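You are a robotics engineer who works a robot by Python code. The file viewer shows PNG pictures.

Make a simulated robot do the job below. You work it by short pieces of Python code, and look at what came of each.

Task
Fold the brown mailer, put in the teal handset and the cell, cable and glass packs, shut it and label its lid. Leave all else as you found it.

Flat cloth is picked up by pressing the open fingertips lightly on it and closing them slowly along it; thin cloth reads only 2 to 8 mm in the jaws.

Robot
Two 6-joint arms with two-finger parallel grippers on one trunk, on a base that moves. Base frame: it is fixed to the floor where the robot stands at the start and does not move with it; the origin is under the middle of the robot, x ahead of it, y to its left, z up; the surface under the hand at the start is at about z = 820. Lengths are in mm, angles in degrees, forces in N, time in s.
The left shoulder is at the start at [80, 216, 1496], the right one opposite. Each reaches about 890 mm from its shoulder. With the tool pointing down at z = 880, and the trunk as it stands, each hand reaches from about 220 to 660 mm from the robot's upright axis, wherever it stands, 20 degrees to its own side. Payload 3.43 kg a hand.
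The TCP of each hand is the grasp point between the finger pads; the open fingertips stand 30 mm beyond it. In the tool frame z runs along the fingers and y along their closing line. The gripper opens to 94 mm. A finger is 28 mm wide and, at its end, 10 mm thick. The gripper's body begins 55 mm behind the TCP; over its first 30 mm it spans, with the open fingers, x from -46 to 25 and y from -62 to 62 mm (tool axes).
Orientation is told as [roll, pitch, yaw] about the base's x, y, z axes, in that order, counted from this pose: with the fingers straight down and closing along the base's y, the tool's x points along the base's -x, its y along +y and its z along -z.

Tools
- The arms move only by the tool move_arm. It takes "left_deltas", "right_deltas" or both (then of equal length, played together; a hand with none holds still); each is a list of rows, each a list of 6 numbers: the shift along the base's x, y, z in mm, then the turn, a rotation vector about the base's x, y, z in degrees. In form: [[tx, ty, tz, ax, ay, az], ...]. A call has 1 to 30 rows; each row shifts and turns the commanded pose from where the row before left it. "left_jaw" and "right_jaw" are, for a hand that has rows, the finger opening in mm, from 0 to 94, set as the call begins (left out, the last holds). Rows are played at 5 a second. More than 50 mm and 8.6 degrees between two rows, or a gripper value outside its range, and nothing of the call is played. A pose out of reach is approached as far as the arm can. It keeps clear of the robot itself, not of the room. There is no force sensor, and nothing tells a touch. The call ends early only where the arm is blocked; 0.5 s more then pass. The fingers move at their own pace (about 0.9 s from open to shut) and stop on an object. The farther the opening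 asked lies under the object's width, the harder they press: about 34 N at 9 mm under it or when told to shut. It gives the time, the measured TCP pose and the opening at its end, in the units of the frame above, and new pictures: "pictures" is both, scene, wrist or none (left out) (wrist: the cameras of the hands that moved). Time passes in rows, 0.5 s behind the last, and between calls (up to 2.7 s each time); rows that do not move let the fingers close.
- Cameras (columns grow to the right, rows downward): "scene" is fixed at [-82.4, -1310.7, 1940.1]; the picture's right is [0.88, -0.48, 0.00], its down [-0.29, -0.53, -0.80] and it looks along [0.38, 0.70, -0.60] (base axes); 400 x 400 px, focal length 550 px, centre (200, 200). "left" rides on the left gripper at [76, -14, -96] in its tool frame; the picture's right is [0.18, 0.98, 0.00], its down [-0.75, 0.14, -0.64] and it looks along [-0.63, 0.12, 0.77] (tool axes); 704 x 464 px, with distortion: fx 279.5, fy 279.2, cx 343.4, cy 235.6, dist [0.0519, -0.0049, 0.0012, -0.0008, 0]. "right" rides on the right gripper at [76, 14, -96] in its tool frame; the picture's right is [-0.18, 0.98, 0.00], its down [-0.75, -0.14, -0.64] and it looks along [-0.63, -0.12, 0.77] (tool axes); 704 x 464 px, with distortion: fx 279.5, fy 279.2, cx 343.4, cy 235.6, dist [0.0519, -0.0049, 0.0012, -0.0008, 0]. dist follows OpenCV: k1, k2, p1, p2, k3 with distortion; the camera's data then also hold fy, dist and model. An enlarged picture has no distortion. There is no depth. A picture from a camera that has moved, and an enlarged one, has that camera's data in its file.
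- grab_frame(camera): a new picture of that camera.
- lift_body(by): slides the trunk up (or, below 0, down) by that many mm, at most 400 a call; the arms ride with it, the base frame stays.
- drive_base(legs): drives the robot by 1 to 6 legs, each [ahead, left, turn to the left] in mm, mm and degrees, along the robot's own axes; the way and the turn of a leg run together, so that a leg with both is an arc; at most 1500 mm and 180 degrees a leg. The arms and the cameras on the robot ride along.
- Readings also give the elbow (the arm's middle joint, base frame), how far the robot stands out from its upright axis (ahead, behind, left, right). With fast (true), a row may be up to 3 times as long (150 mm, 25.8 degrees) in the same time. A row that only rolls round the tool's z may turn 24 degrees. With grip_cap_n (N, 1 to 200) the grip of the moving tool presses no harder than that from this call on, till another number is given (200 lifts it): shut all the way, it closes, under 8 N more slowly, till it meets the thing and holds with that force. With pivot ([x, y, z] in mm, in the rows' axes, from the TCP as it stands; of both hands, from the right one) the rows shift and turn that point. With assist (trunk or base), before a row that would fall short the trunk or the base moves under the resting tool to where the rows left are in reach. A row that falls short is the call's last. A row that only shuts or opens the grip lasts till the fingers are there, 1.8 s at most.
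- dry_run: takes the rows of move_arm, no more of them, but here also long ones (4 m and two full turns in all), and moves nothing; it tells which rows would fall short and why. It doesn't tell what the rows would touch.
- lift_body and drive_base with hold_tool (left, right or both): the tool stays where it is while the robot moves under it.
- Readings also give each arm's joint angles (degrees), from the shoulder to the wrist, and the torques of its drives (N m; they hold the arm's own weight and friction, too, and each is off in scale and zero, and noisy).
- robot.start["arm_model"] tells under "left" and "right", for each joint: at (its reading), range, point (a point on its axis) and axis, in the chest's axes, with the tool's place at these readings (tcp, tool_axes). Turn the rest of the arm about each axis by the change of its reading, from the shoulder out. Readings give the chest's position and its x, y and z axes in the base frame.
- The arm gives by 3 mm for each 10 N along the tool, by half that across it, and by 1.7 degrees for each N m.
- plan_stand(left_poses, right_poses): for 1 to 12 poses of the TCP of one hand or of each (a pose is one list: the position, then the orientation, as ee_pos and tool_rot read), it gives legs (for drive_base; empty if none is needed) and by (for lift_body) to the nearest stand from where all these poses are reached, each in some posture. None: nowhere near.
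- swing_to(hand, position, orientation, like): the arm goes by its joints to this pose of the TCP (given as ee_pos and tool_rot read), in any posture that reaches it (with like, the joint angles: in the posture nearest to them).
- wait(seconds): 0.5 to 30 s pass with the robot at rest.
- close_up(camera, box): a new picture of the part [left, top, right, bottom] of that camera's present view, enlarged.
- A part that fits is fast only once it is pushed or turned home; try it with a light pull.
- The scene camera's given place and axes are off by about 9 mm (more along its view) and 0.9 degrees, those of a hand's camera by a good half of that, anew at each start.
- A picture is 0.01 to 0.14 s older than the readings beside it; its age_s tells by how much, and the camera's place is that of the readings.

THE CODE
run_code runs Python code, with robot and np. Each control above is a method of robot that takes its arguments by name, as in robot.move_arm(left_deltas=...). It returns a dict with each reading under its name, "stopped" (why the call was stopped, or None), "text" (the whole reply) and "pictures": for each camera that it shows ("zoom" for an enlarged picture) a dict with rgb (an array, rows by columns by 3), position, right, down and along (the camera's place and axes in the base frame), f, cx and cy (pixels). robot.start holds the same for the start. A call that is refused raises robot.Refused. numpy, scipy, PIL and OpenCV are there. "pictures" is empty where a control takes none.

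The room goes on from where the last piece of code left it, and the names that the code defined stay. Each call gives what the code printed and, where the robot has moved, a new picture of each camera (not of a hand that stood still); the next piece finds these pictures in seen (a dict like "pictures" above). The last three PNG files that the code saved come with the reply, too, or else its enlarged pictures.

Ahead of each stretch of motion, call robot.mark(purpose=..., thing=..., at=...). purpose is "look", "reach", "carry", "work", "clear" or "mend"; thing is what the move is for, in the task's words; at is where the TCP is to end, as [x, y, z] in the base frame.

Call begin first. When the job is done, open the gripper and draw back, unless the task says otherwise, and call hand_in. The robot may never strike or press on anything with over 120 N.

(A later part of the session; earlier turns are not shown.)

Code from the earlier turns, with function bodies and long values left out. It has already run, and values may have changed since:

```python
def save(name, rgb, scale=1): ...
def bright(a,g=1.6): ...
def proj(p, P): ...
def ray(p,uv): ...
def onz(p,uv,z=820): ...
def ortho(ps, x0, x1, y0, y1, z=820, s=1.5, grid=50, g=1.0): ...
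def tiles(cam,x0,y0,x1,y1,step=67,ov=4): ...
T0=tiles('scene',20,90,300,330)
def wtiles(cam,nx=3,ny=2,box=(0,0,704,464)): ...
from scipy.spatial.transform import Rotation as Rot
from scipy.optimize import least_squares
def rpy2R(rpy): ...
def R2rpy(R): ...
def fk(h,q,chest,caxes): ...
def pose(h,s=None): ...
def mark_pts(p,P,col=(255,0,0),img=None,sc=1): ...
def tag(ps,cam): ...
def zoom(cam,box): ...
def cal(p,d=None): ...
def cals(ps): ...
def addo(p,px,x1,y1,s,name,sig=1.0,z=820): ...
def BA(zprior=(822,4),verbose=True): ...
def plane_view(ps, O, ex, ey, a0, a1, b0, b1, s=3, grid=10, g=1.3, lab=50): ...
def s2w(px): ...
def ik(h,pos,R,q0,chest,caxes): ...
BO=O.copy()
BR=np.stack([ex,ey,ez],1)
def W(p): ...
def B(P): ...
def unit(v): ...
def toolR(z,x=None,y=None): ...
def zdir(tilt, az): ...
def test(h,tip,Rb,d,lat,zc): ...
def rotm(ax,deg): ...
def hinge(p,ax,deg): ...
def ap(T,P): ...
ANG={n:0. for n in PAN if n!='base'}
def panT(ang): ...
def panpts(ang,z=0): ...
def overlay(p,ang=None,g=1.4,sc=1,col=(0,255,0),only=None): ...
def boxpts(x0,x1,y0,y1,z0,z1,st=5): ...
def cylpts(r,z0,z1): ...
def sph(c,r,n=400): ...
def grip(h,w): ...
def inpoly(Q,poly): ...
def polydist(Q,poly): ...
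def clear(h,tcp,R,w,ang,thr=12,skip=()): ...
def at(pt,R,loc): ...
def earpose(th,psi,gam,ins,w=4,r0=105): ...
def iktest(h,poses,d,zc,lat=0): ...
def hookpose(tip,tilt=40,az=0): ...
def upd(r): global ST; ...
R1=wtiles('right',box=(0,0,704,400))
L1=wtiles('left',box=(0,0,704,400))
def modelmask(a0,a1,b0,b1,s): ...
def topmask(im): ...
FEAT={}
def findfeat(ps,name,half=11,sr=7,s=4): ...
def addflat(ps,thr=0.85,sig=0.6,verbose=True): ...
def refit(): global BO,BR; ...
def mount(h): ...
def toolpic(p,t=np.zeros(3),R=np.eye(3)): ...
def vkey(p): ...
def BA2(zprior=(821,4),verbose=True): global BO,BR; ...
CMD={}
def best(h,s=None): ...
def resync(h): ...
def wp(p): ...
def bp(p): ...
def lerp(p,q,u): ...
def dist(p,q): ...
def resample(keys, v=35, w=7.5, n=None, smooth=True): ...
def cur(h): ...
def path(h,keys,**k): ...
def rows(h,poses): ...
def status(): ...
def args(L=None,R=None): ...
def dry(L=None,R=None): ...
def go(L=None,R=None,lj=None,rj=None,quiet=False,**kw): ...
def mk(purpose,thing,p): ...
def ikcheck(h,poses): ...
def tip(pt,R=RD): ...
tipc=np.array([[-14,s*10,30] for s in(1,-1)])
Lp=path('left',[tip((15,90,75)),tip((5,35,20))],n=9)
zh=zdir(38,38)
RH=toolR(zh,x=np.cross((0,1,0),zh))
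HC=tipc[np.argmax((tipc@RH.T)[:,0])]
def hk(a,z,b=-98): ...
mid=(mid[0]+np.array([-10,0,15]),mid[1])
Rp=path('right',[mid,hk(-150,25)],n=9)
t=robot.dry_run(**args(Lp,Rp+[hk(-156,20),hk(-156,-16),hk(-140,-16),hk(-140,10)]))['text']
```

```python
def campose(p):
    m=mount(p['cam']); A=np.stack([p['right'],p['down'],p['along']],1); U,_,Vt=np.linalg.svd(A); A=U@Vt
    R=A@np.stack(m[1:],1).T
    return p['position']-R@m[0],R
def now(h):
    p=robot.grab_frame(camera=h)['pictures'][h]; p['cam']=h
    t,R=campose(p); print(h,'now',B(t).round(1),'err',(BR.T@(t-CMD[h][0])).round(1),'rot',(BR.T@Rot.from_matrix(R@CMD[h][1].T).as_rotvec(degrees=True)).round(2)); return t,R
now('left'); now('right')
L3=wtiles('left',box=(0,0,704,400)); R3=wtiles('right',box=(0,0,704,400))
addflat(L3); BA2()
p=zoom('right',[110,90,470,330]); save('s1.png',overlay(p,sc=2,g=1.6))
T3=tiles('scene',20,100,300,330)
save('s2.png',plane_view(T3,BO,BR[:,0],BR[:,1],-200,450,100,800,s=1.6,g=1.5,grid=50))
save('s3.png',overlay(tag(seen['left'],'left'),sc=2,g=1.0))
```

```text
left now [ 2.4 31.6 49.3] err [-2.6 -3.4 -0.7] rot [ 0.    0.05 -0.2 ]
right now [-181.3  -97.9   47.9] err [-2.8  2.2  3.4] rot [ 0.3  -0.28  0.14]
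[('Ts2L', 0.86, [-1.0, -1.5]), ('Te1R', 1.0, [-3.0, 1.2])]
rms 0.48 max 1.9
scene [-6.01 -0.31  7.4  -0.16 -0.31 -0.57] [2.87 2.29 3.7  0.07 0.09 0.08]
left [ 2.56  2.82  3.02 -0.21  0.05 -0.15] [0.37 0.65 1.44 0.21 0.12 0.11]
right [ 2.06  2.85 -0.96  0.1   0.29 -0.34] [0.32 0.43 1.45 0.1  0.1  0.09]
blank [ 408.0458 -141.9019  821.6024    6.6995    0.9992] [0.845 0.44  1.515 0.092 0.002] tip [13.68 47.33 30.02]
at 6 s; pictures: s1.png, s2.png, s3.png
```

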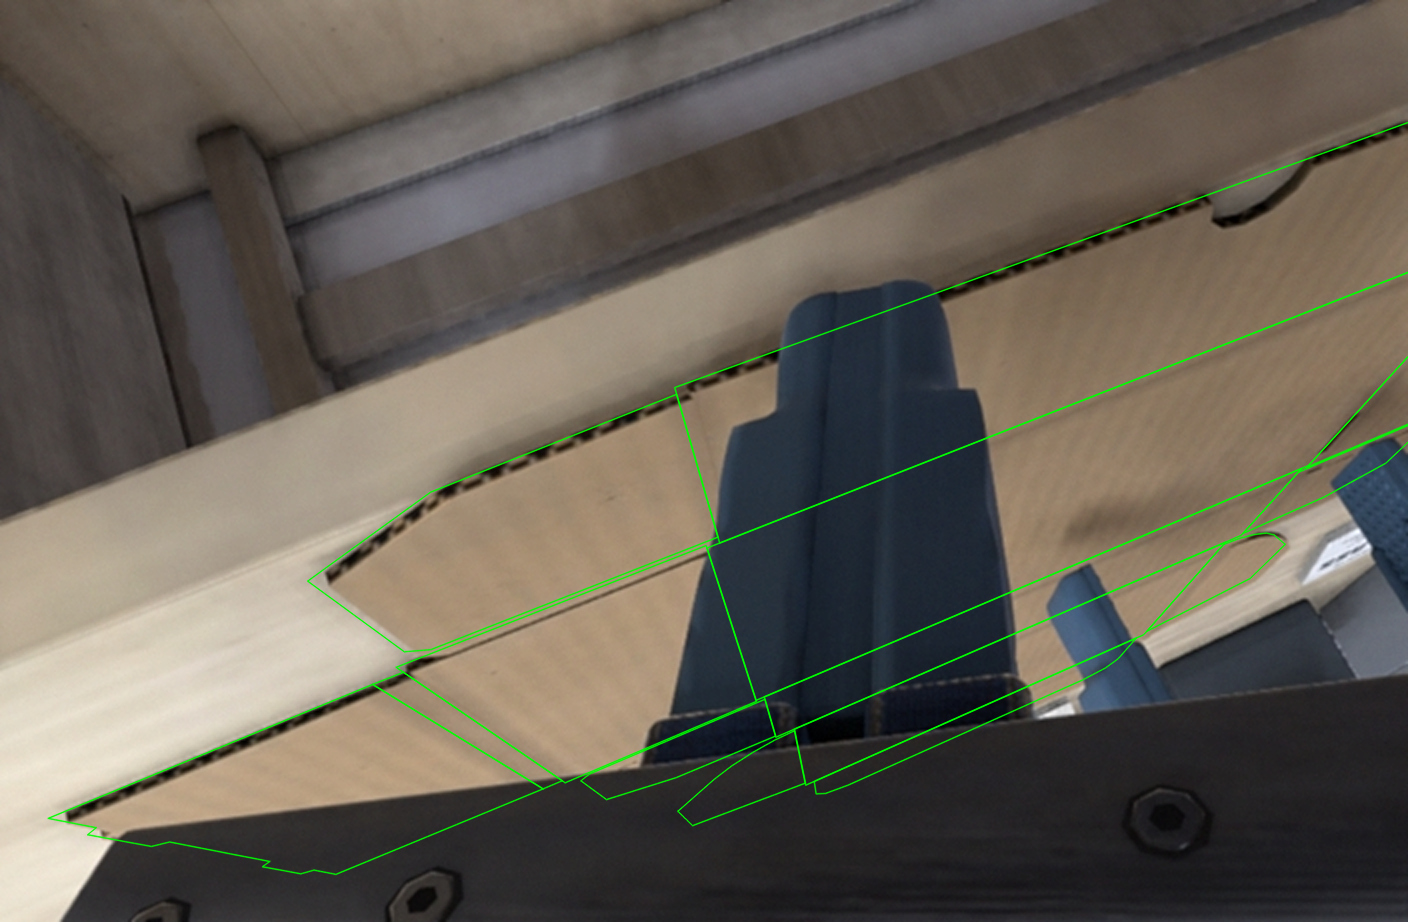

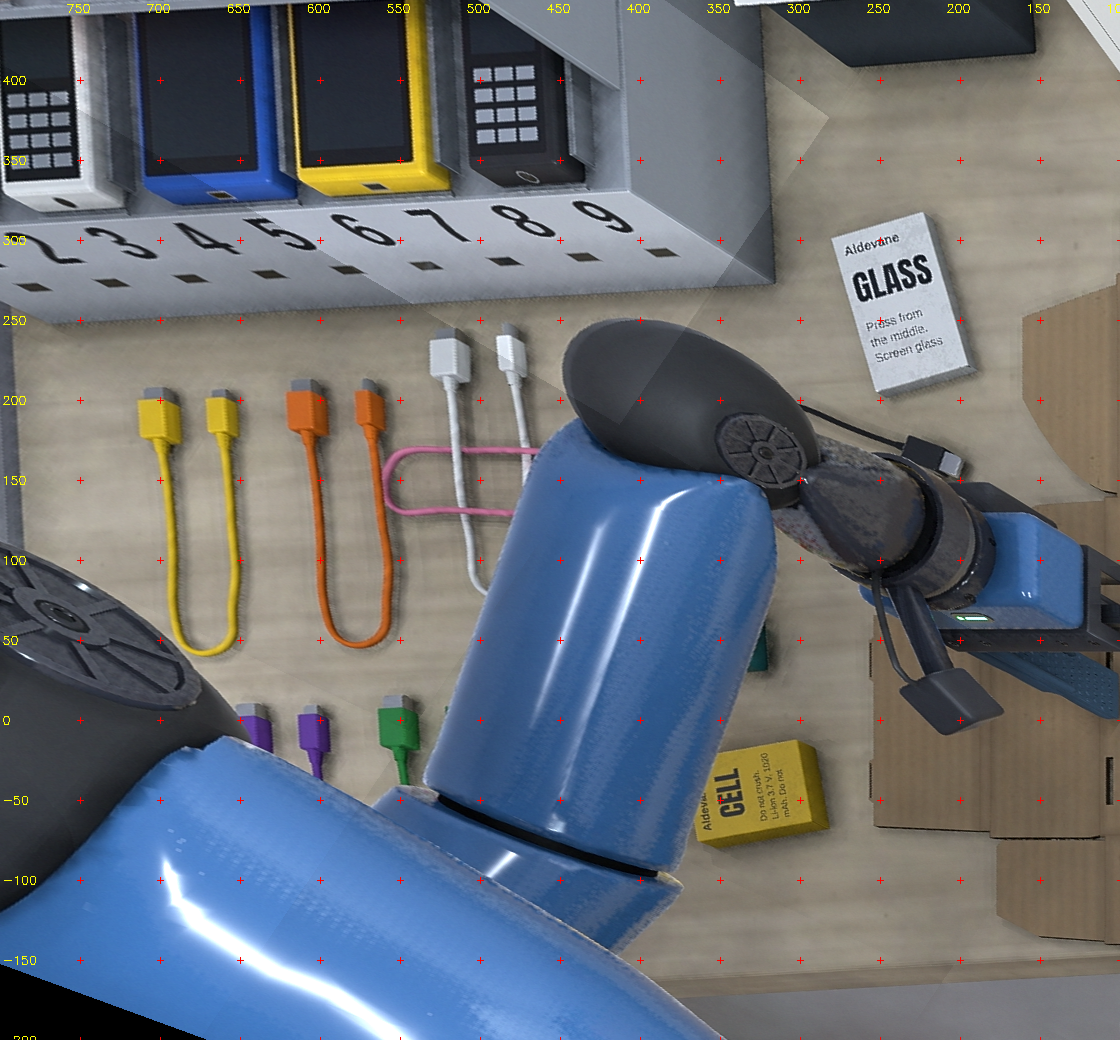

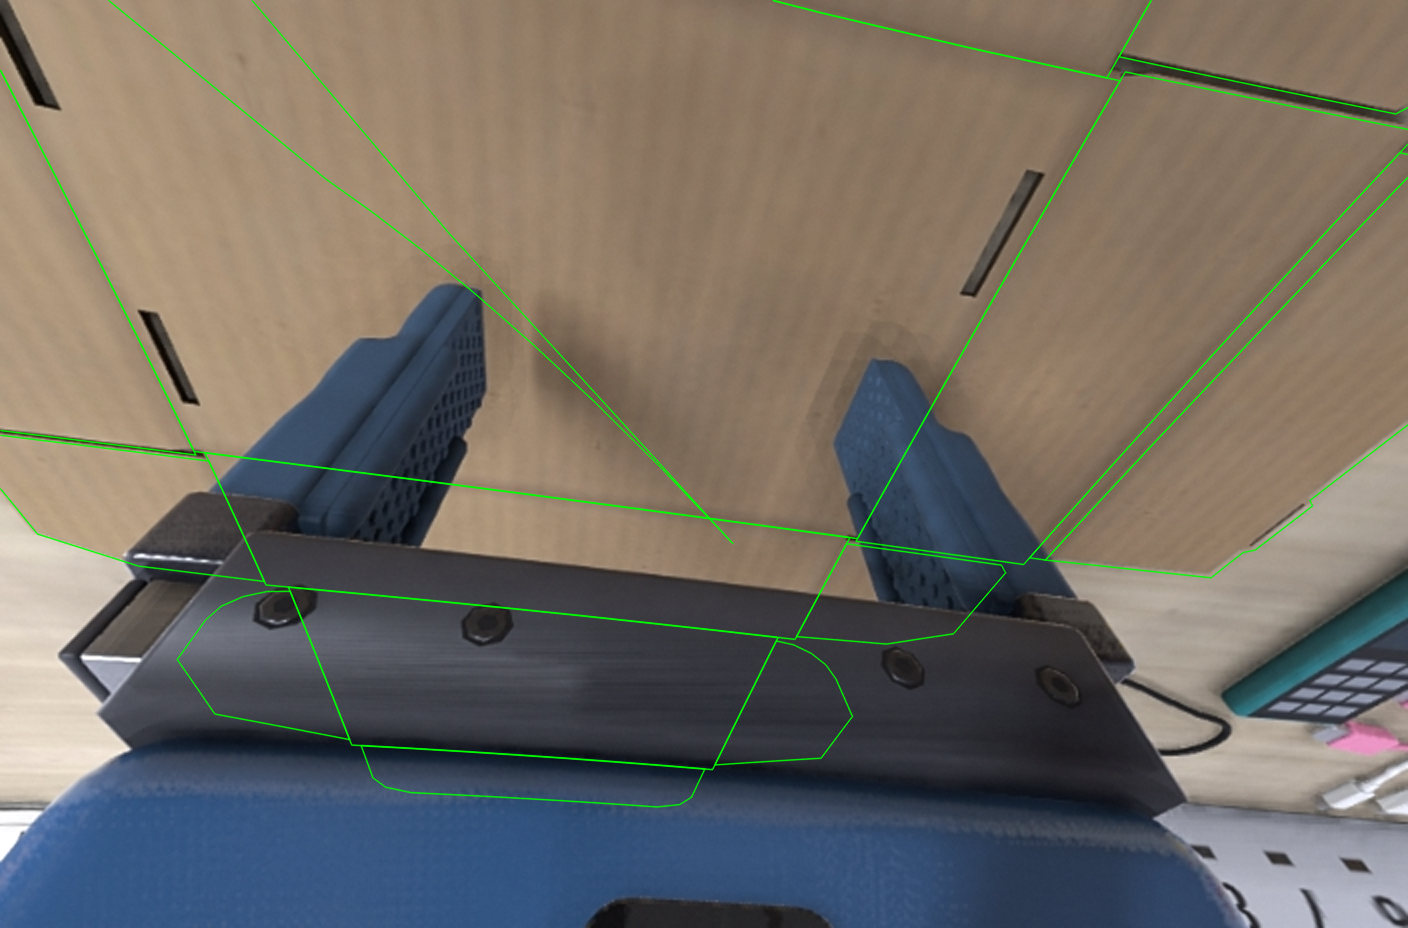

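```python
p=zoom('right',[520,50,704,230]); save('s1.png',bright(p['rgb'],1.7),1.8)
a=zoom('scene',[10,110,130,230]); save('s2.png',bright(a['rgb'],1.6),2.2)
a=zoom('scene',[70,165,135,230]); save('s3.png',bright(a['rgb'],1.6),2.2)
```

```text
at 6 s; pictures: s1.png, s2.png, s3.png
```

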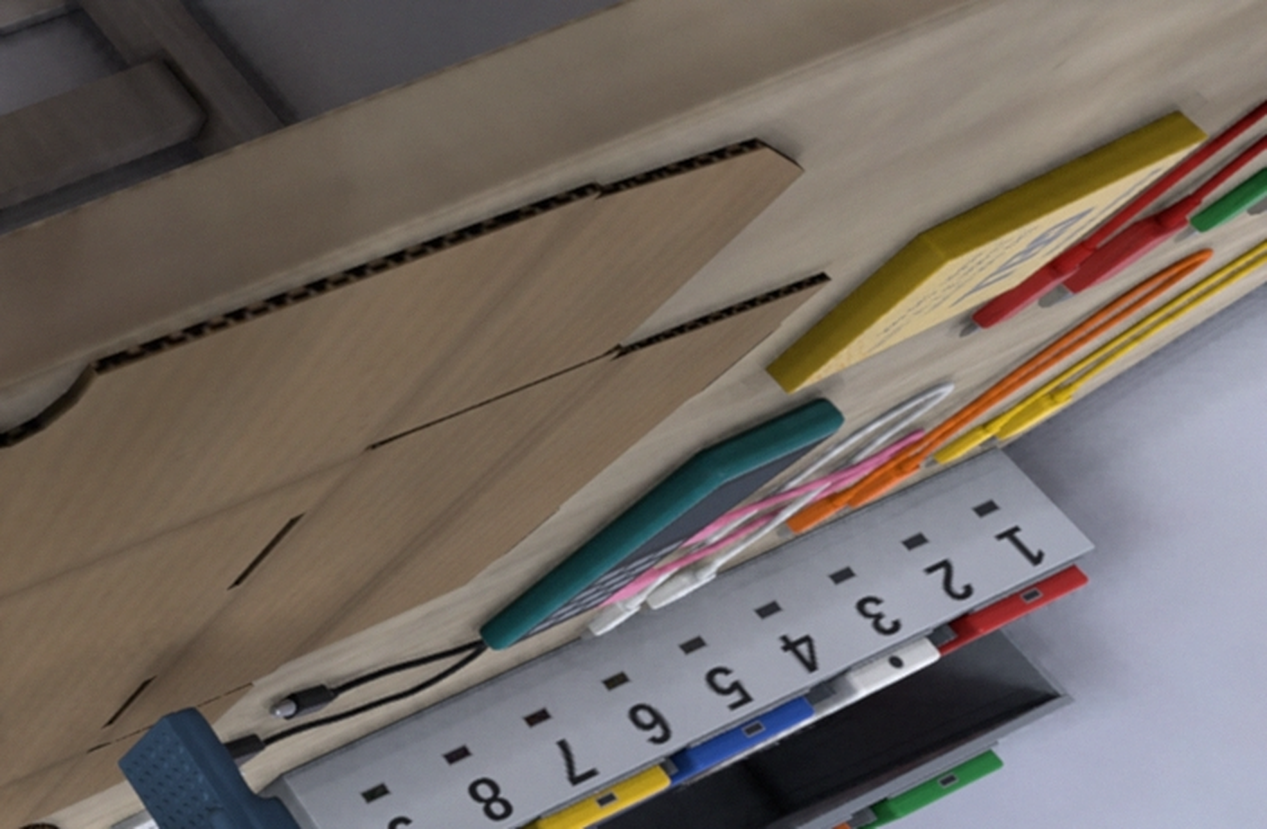

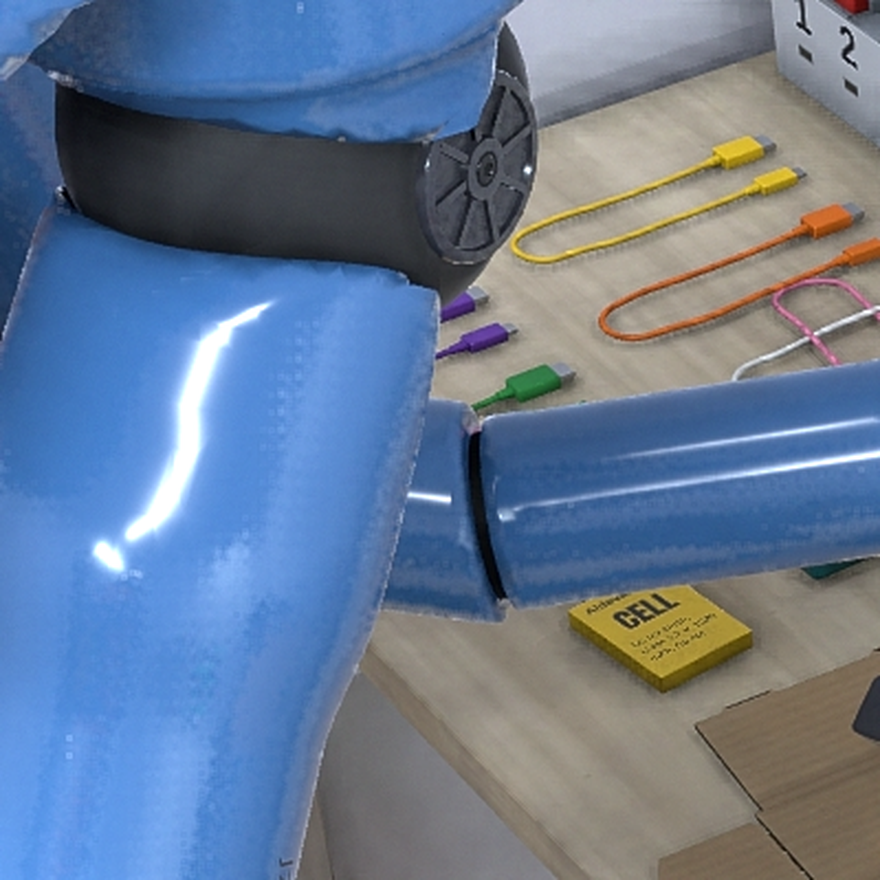

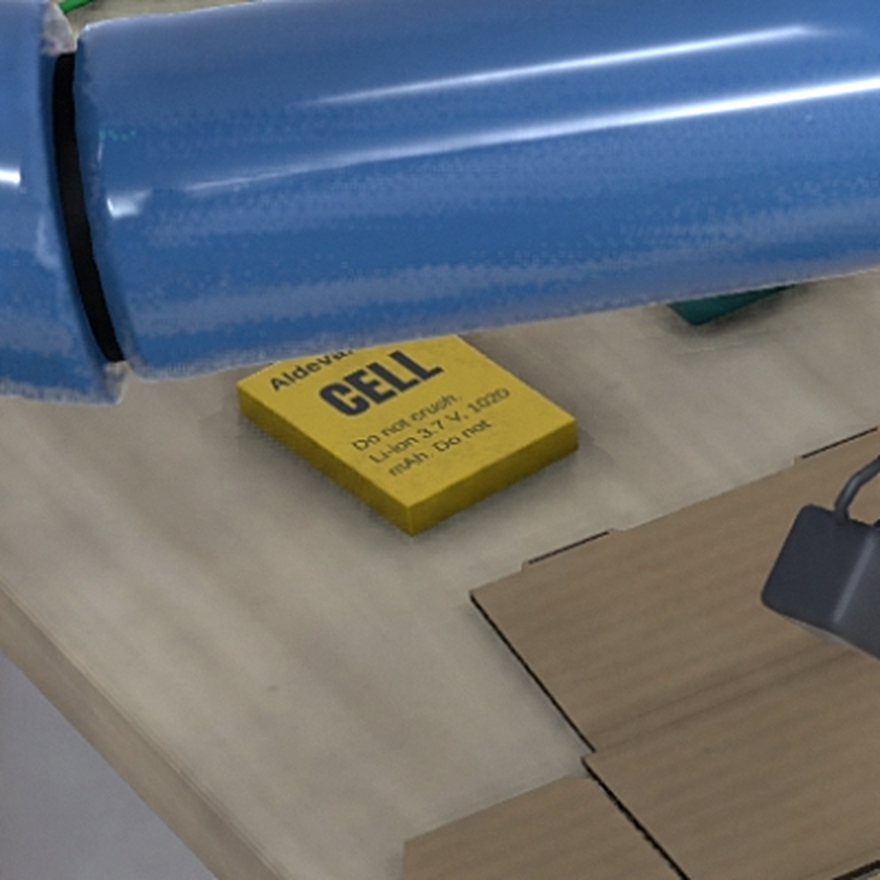

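```python
save('s1.png',plane_view(T0,BO,BR[:,0],BR[:,1],-250,450,200,900,s=1.4,g=1.5,grid=50))
save('s2.png',plane_view(T3,BO,BR[:,0],BR[:,1],150,750,-100,800,s=1.4,g=1.5,grid=50))
a=zoom('scene',[300,200,400,330]); b=zoom('scene',[100,60,240,200])
save('s3.png',np.hstack([bright(a['rgb'],1.6),bright(b['rgb'],1.6)]),2)
```

```text
at 6 s; pictures: s1.png, s2.png, s3.png
```

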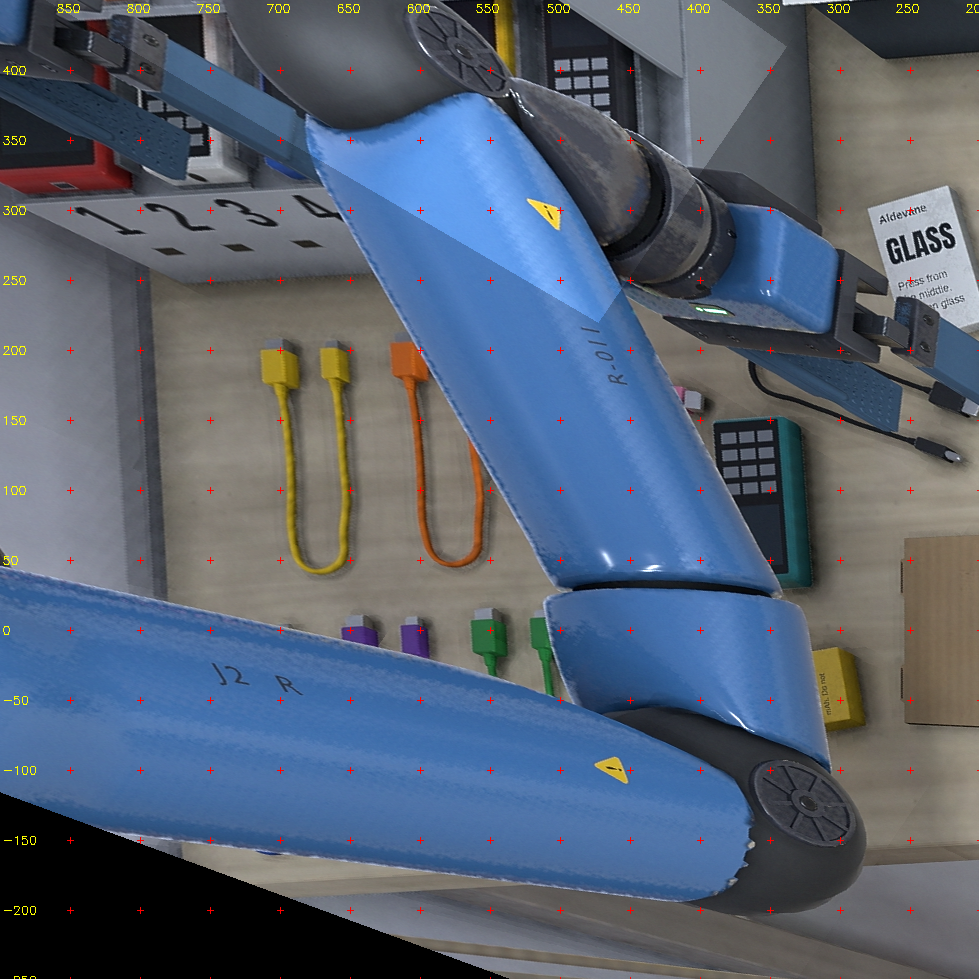

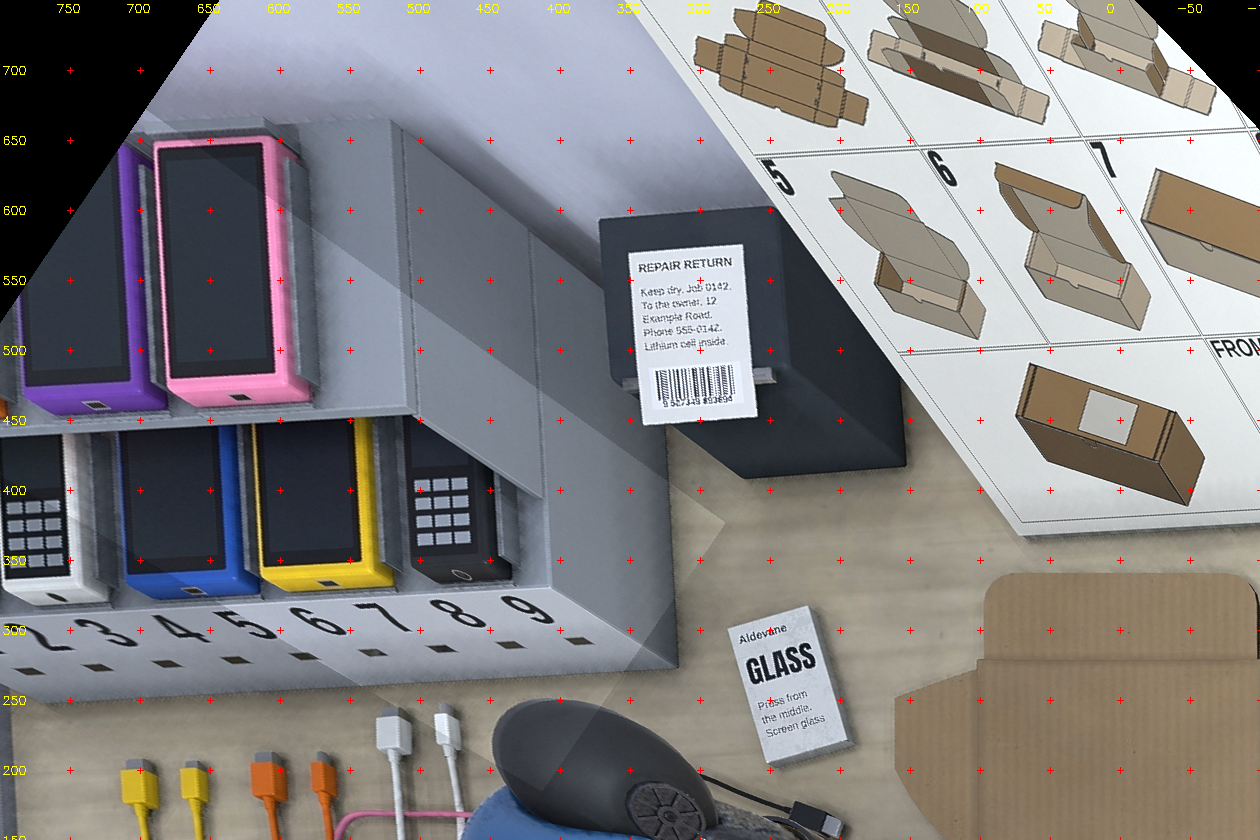

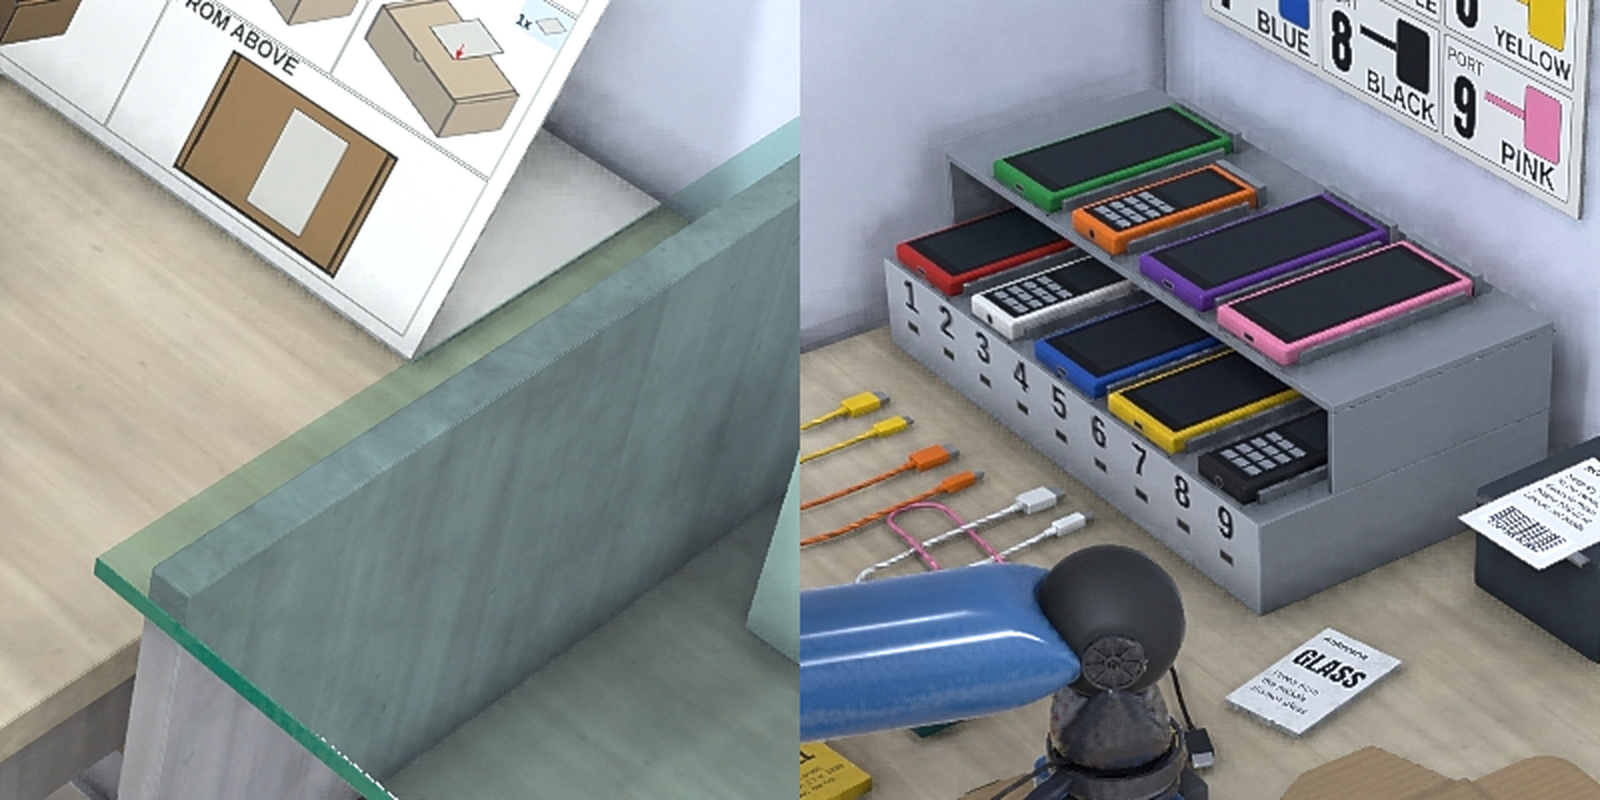

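```python
save('s1.png',np.vstack([bright(R1[0]['rgb'],1.4),bright(R1[3]['rgb'],1.6)]),1.4)
save('s2.png',np.vstack([np.hstack([bright(p['rgb'],1.6) for p in R3[:3]]),np.hstack([bright(p['rgb'],1.6) for p in R3[3:]])]),0.9)
save('s3.png',np.vstack([np.hstack([bright(p['rgb'],1.2) for p in L1[:3]]),np.hstack([bright(p['rgb'],1.2) for p in L1[3:]])]),0.9)
```

```text
at 6 s; pictures: s1.png, s2.png, s3.png
```

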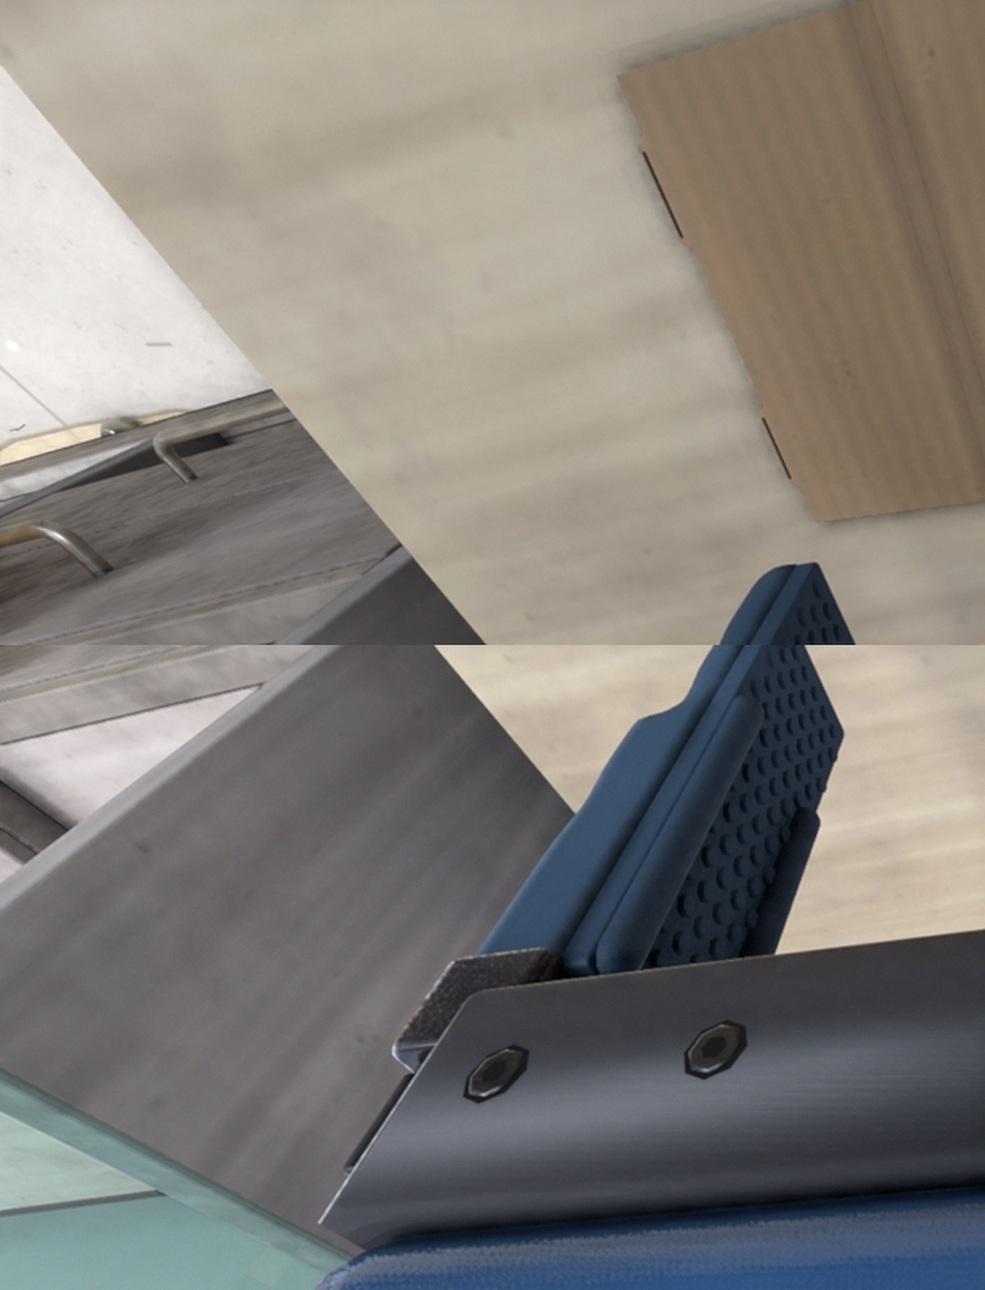

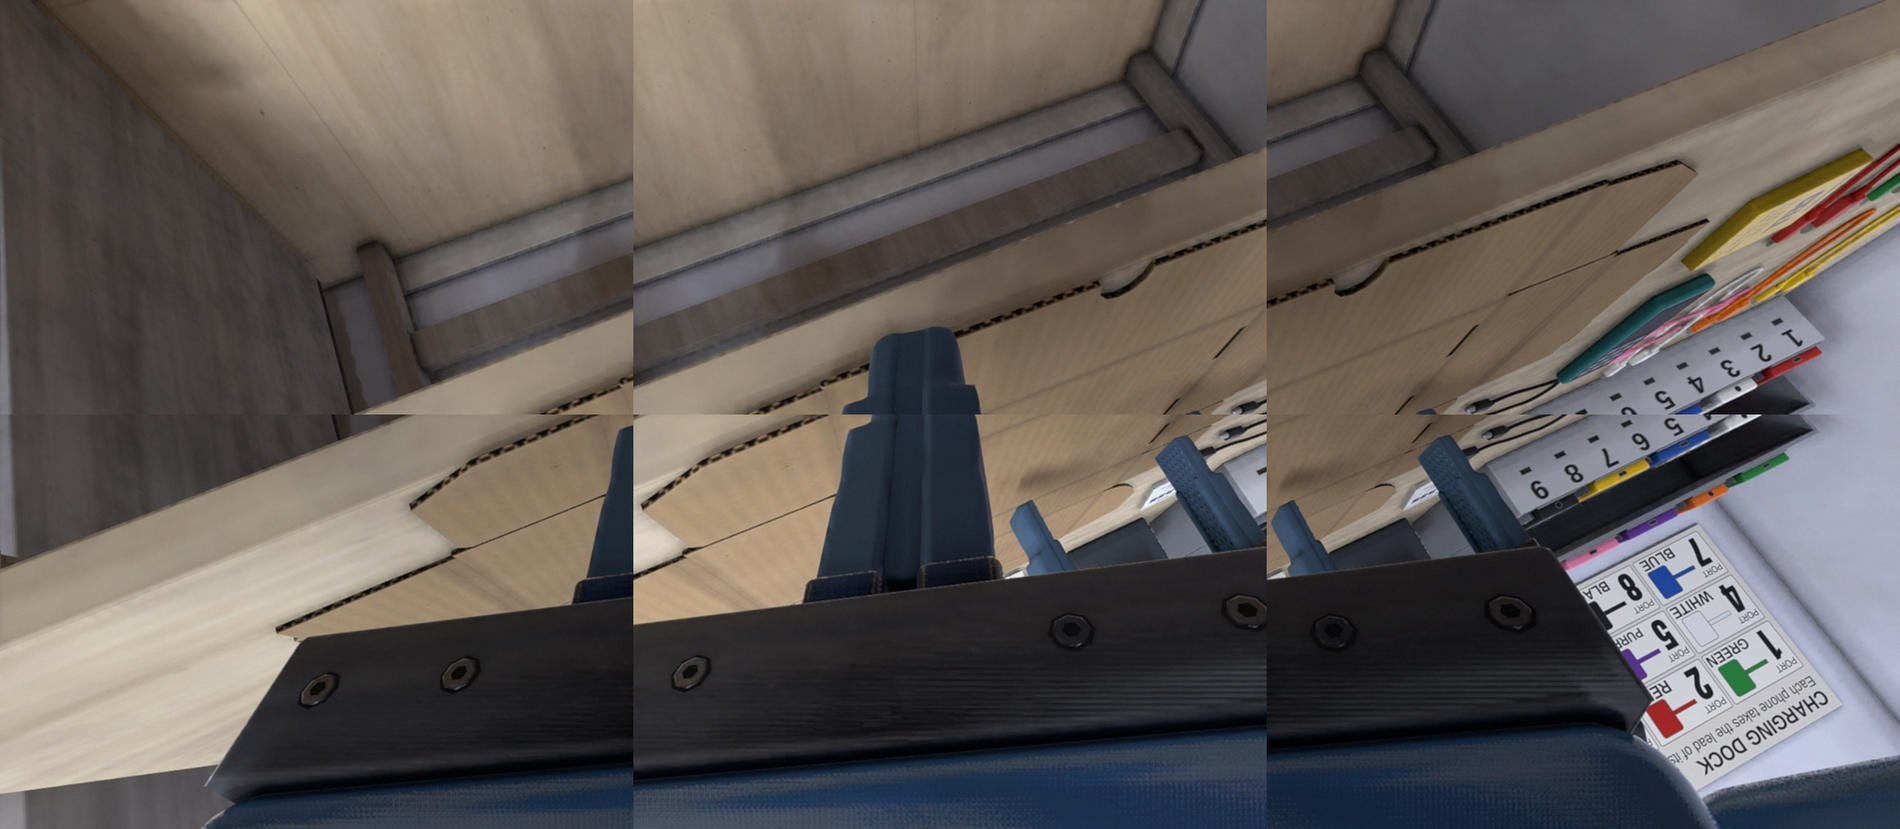

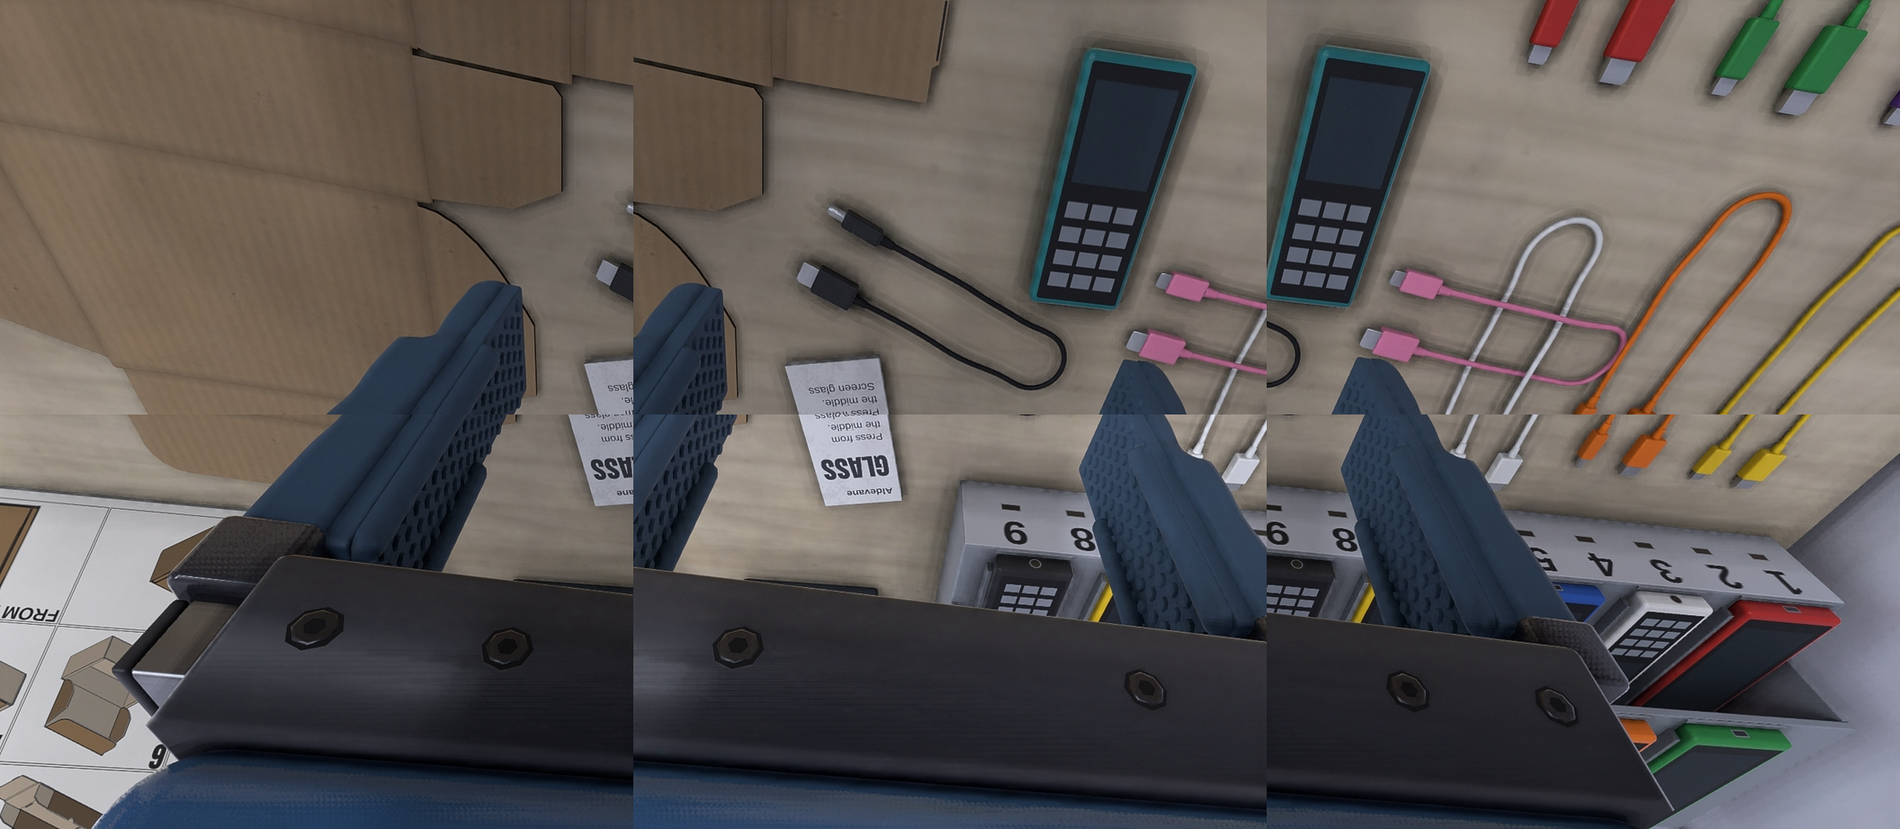

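```python
def resync(h):
    t,R,t2,R2=best(h); p=robot.grab_frame(camera=h)['pictures'][h]; p['cam']=h; t3,R3_=campose(p)
    CMD[h]=((t+t2+t3)/3,Rot.from_matrix([R,R2,R3_]).mean().as_matrix())
resync('left'); resync('right')
Lp=[tip((4,33,8)),tip((4,33,1)),tip((4,33,-3)),tip((0,33,-3)),tip((-4,33,-3))]
Rp=path('right',[hk(-156,15),hk(-157,-15)],n=5)
mk('work','brown mailer: pin the base and draw it to the table edge',Lp[-1])
go(Lp,Rp); now('left'); now('right')
p=zoom('right',[110,90,470,330]); save('s1.png',overlay(p,sc=2,g=1.6))
T4=tiles('scene',80,180,280,320)
addres=[(n,findfeat(T4,n)) for n in FEAT]
print([(n,round(f[0],2),(f[1][:2]-FEAT[n]).round(1).tolist()) for n,f in addres if f])
```

```text
left cmd [-4. 33. 27.] err [4.9 0.8 3.8] fk err [3.5 1.  4.4] rot [ 0.1 -0.3  0. ] jaw 93.7 q [-27.   5.  87.  -0. -92.  27.] tq [-0.94  6.02  2.19  0.6  -0.48 -0.08]
right cmd [-185.5 -100.1    4.5] err [ 2.1 -2.6 -3. ] fk err [ 1.6 -3.  -2.6] rot [-0.2  0.1 -0. ] jaw 0.1 q [-30. -40. 108.   9. -31.  18.] tq [-0.49 -4.84  6.43 -0.07  0.62 -0.04]
t 8.0 chest [-15.5, -193.8, 1440.4] stopped None
left now [-1.5 34.1 30.9] err [2.5 1.1 3.9] rot [ 0.01 -0.28 -0.23]
right now [-184.8 -102.6    2.2] err [ 0.6 -2.5 -2.3] rot [-0.23  0.13  0.14]
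[('Ti1L', 0.97, [-3.5, -0.8]), ('Ti2L', 0.99, [-3.0, -1.2]), ('Te1L', 0.2, [-7.0, 7.0]), ('Te2L', 1.0, [-3.2, -1.8]), ('Tf1L', 1.0, [-3.5, -0.8]), ('TlL', 0.99, [-3.2, -0.8]), ('Ts2L', 0.88, [-2.8, -1.0]), ('To2L', 0.99, [-3.0, -1.5]), ('TtL', 0.99, [-3.0, -0.5]), ('Ti1R', 1.0, [-2.5, -1.0]), ('Ti2R', 0.99, [-2.0, -1.2]), ('Te1R', 1.0, [-2.5, -0.8]), ('Te2R', 0.99, [-2.5, -1.5]), ('Tf1R', 1.0, [-2.8, -0.2]), ('TlR', 0.98, [-2.8, -1.0]), ('Ts1R', 0.79, [-2.5, -0.8]), ('Ts2R', 0.82, [-2.2, -1.0]), ('To1R', 0.97, [-2.5, -1.2]), ('To2R', 0.96, [-2.2, -1.5]), ('TtR', 0.99, [-3.0, -0.2])]
at 8 s; pictures: scene, right, left, s1.png
```

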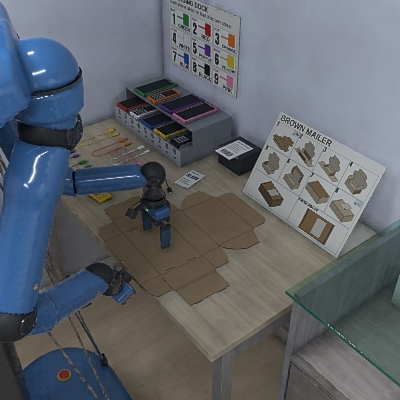

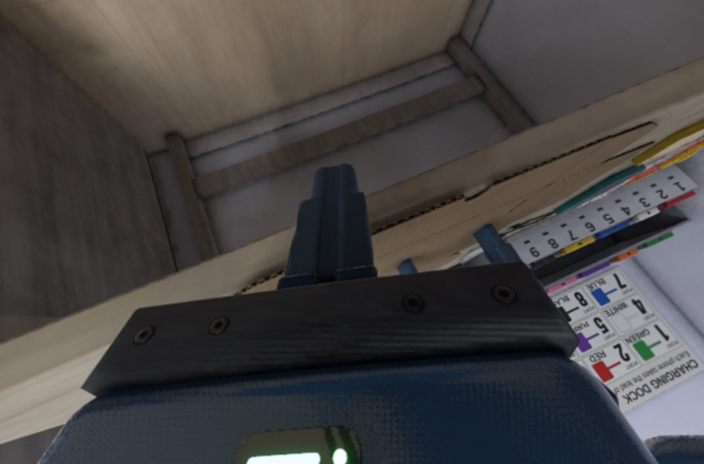

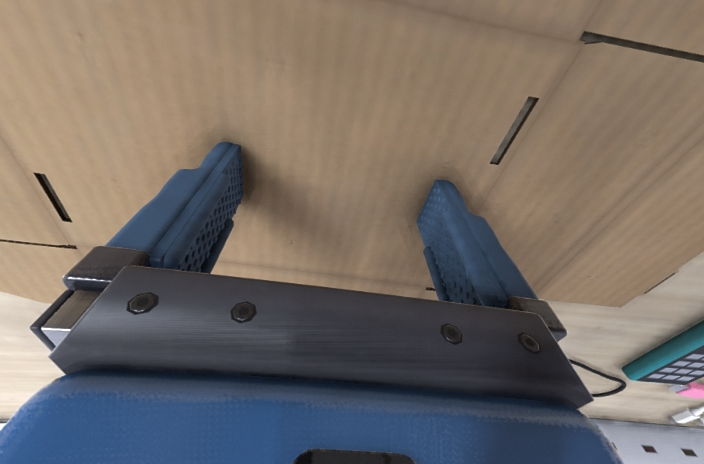

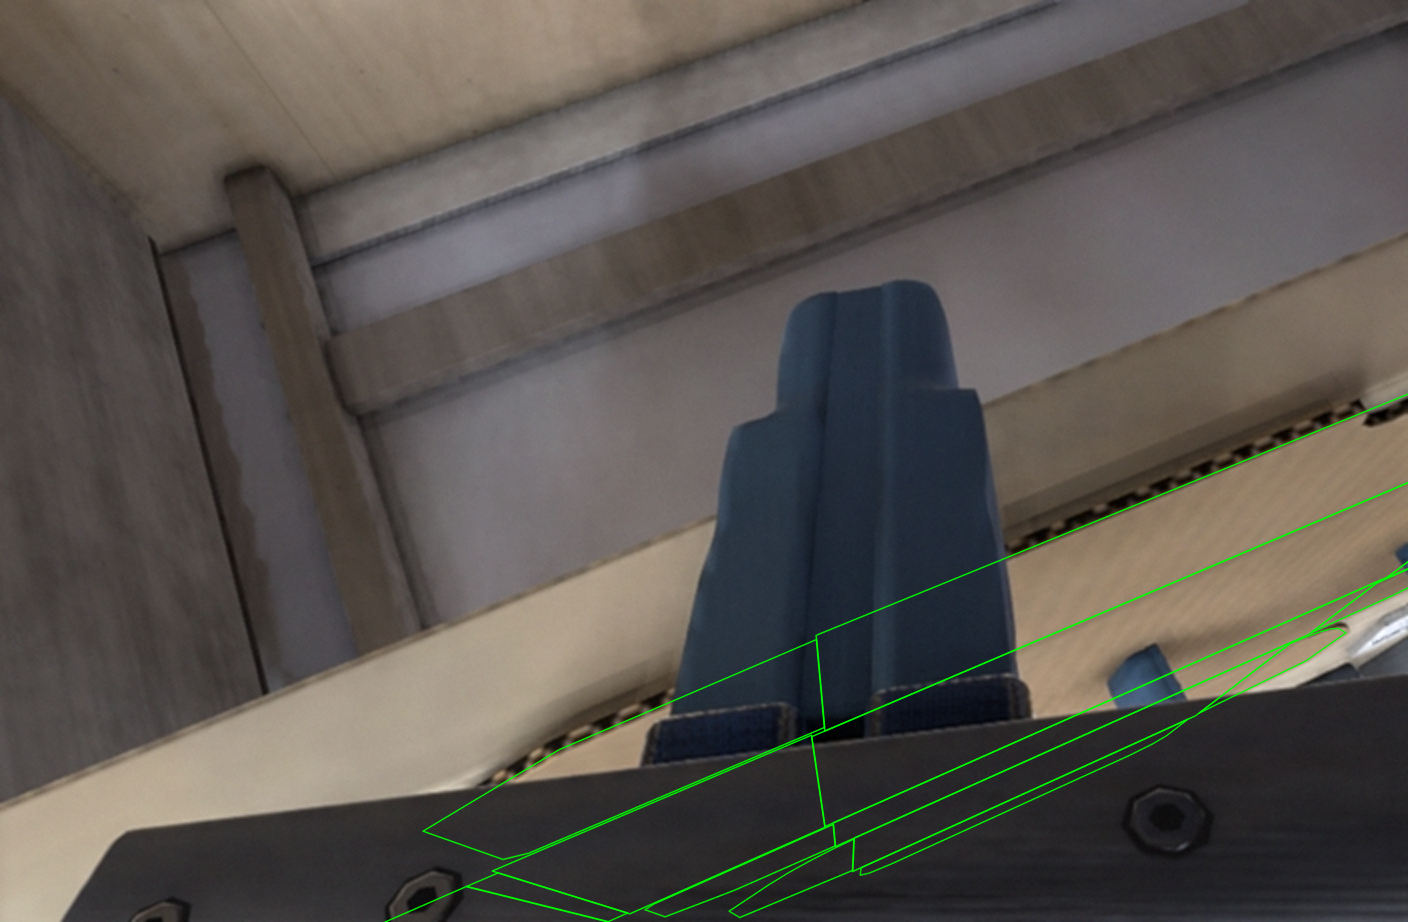

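```python
BA2(zprior=(822.7,0.4))
def locate_flat(ps,names=None,thr=0.9,show=True):
    global BO,BR
    A=[];Q=[]
    for n in (names or FEAT):
        f=findfeat(ps,n)
        if f and f[0]>(thr if n[1]!='s' else 0.7): A.append(FEAT[n]); Q.append(W(f[1])[:2])
    A=np.array(A);Q=np.array(Q); yaw=np.degrees(np.arctan2(BR[1,0],BR[0,0]))
    s=least_squares(lambda x:(A@rotm((0,0,1),x[2])[:2,:2].T+x[:2]-Q).ravel(),[BO[0],BO[1],yaw],loss='soft_l1',f_scale=0.5)
    print('blank',s.x.round(2),'n',len(A),'rms',np.sqrt(np.mean(s.fun**2)).round(2),'shift',B([s.x[0],s.x[1],BO[2]]).round(1),round(s.x[2]-yaw,2))
    BO=np.array([s.x[0],s.x[1],BO[2]]); BR=rotm((0,0,1),s.x[2])
locate_flat(T4)
# the commanded poses were nearer the first estimate
CMD['right']=(CMD['right'][0]+BR@np.array([1.5,-2.3,-2.6]),CMD['right'][1])
tl=np.arctan2(RH[0,2],-RH[2,2]); dv=np.array([np.sin(tl),-np.cos(tl)])
def fcorner(phi):
    f=np.radians(phi); u=np.array([-np.cos(f),np.sin(f)]); n=np.array([-np.sin(f),-np.cos(f)]); H=np.array([-71.5,-1])
    if phi<=58:
        s=np.interp(phi,[0,20,58],[10,11,17]); return H+68.2*u+n+s*dv
    return H+51.2*u+n
Rp=[hk(-146,-16),hk(-137,-15),hk(-135,-12),hk(-135,-3)]+[hk(*fcorner(f)) for f in (14,25,37,48,60)]
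ikcheck('right',Rp); dry(None,Rp)
mk('work','brown mailer: raise the front wall',Rp[-1])
go(None,Rp); now('right')
ANG['F']=60
def scene(box=(70,150,290,330)):
    x0,y0,x1,y1=box; return zoom('scene',[x0,y0,x1,y1])
p=zoom('scene',[90,200,200,310]); save('s1.png',overlay(p,sc=2.4,g=1.6))
```

```text
rms 0.48 max 1.9
scene [-6.45 -0.83  8.   -0.16 -0.31 -0.57] [2.81 2.17 3.6  0.07 0.09 0.08]
left [ 2.63  3.03  2.21 -0.19  0.03 -0.16] [0.36 0.57 0.87 0.21 0.12 0.11]
right [ 2.06  3.01 -1.8   0.1   0.29 -0.34] [0.32 0.37 0.82 0.1  0.1  0.09]
blank [ 407.5982 -141.8936  822.6432    6.7006    0.9984] [0.561 0.44  0.39  0.092 0.002] tip [13.75 47.58 29.99]
blank [ 404.88 -143.4     6.82] n 19 rms 0.3 shift [-2.9 -1.2  0. ] 0.12
right 9 rows; least margin (np.float64(26.4), 0, array([-29., -40., 108.,  11., -32.,  14.])) max joint step 4.4 end [-18. -36. 118.  17. -47.   4.]
every row is in reach
left cmd [-0.6 34.1 26. ] err [ 2.9 -0.6  4.5] fk err [4.  0.5 4.6] rot [ 0.1 -0.2  0.1] jaw 93.7 q [-27.   5.  87.  -0. -92.  28.] tq [ 0.25  5.81  1.96 -0.02 -0.46 -0.19]
right cmd [-126.4 -100.1   62.4] err [-0.4  0.8 -0.5] fk err [ 0.5  0.5 -0. ] rot [-0.3  0.  -0.1] jaw 0.1 q [-19. -36. 118.  16. -47.   5.] tq [-0.34 -3.07  6.64  0.14  0.68  0.  ]
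t 10.1 chest [-15.6, -194.2, 1440.4] stopped None
right now [-126.2  -99.4   63.6] err [0.3 0.7 1.2] rot [-0.26  0.01  0.04]
at 10 s; pictures: scene, right, s1.png
```

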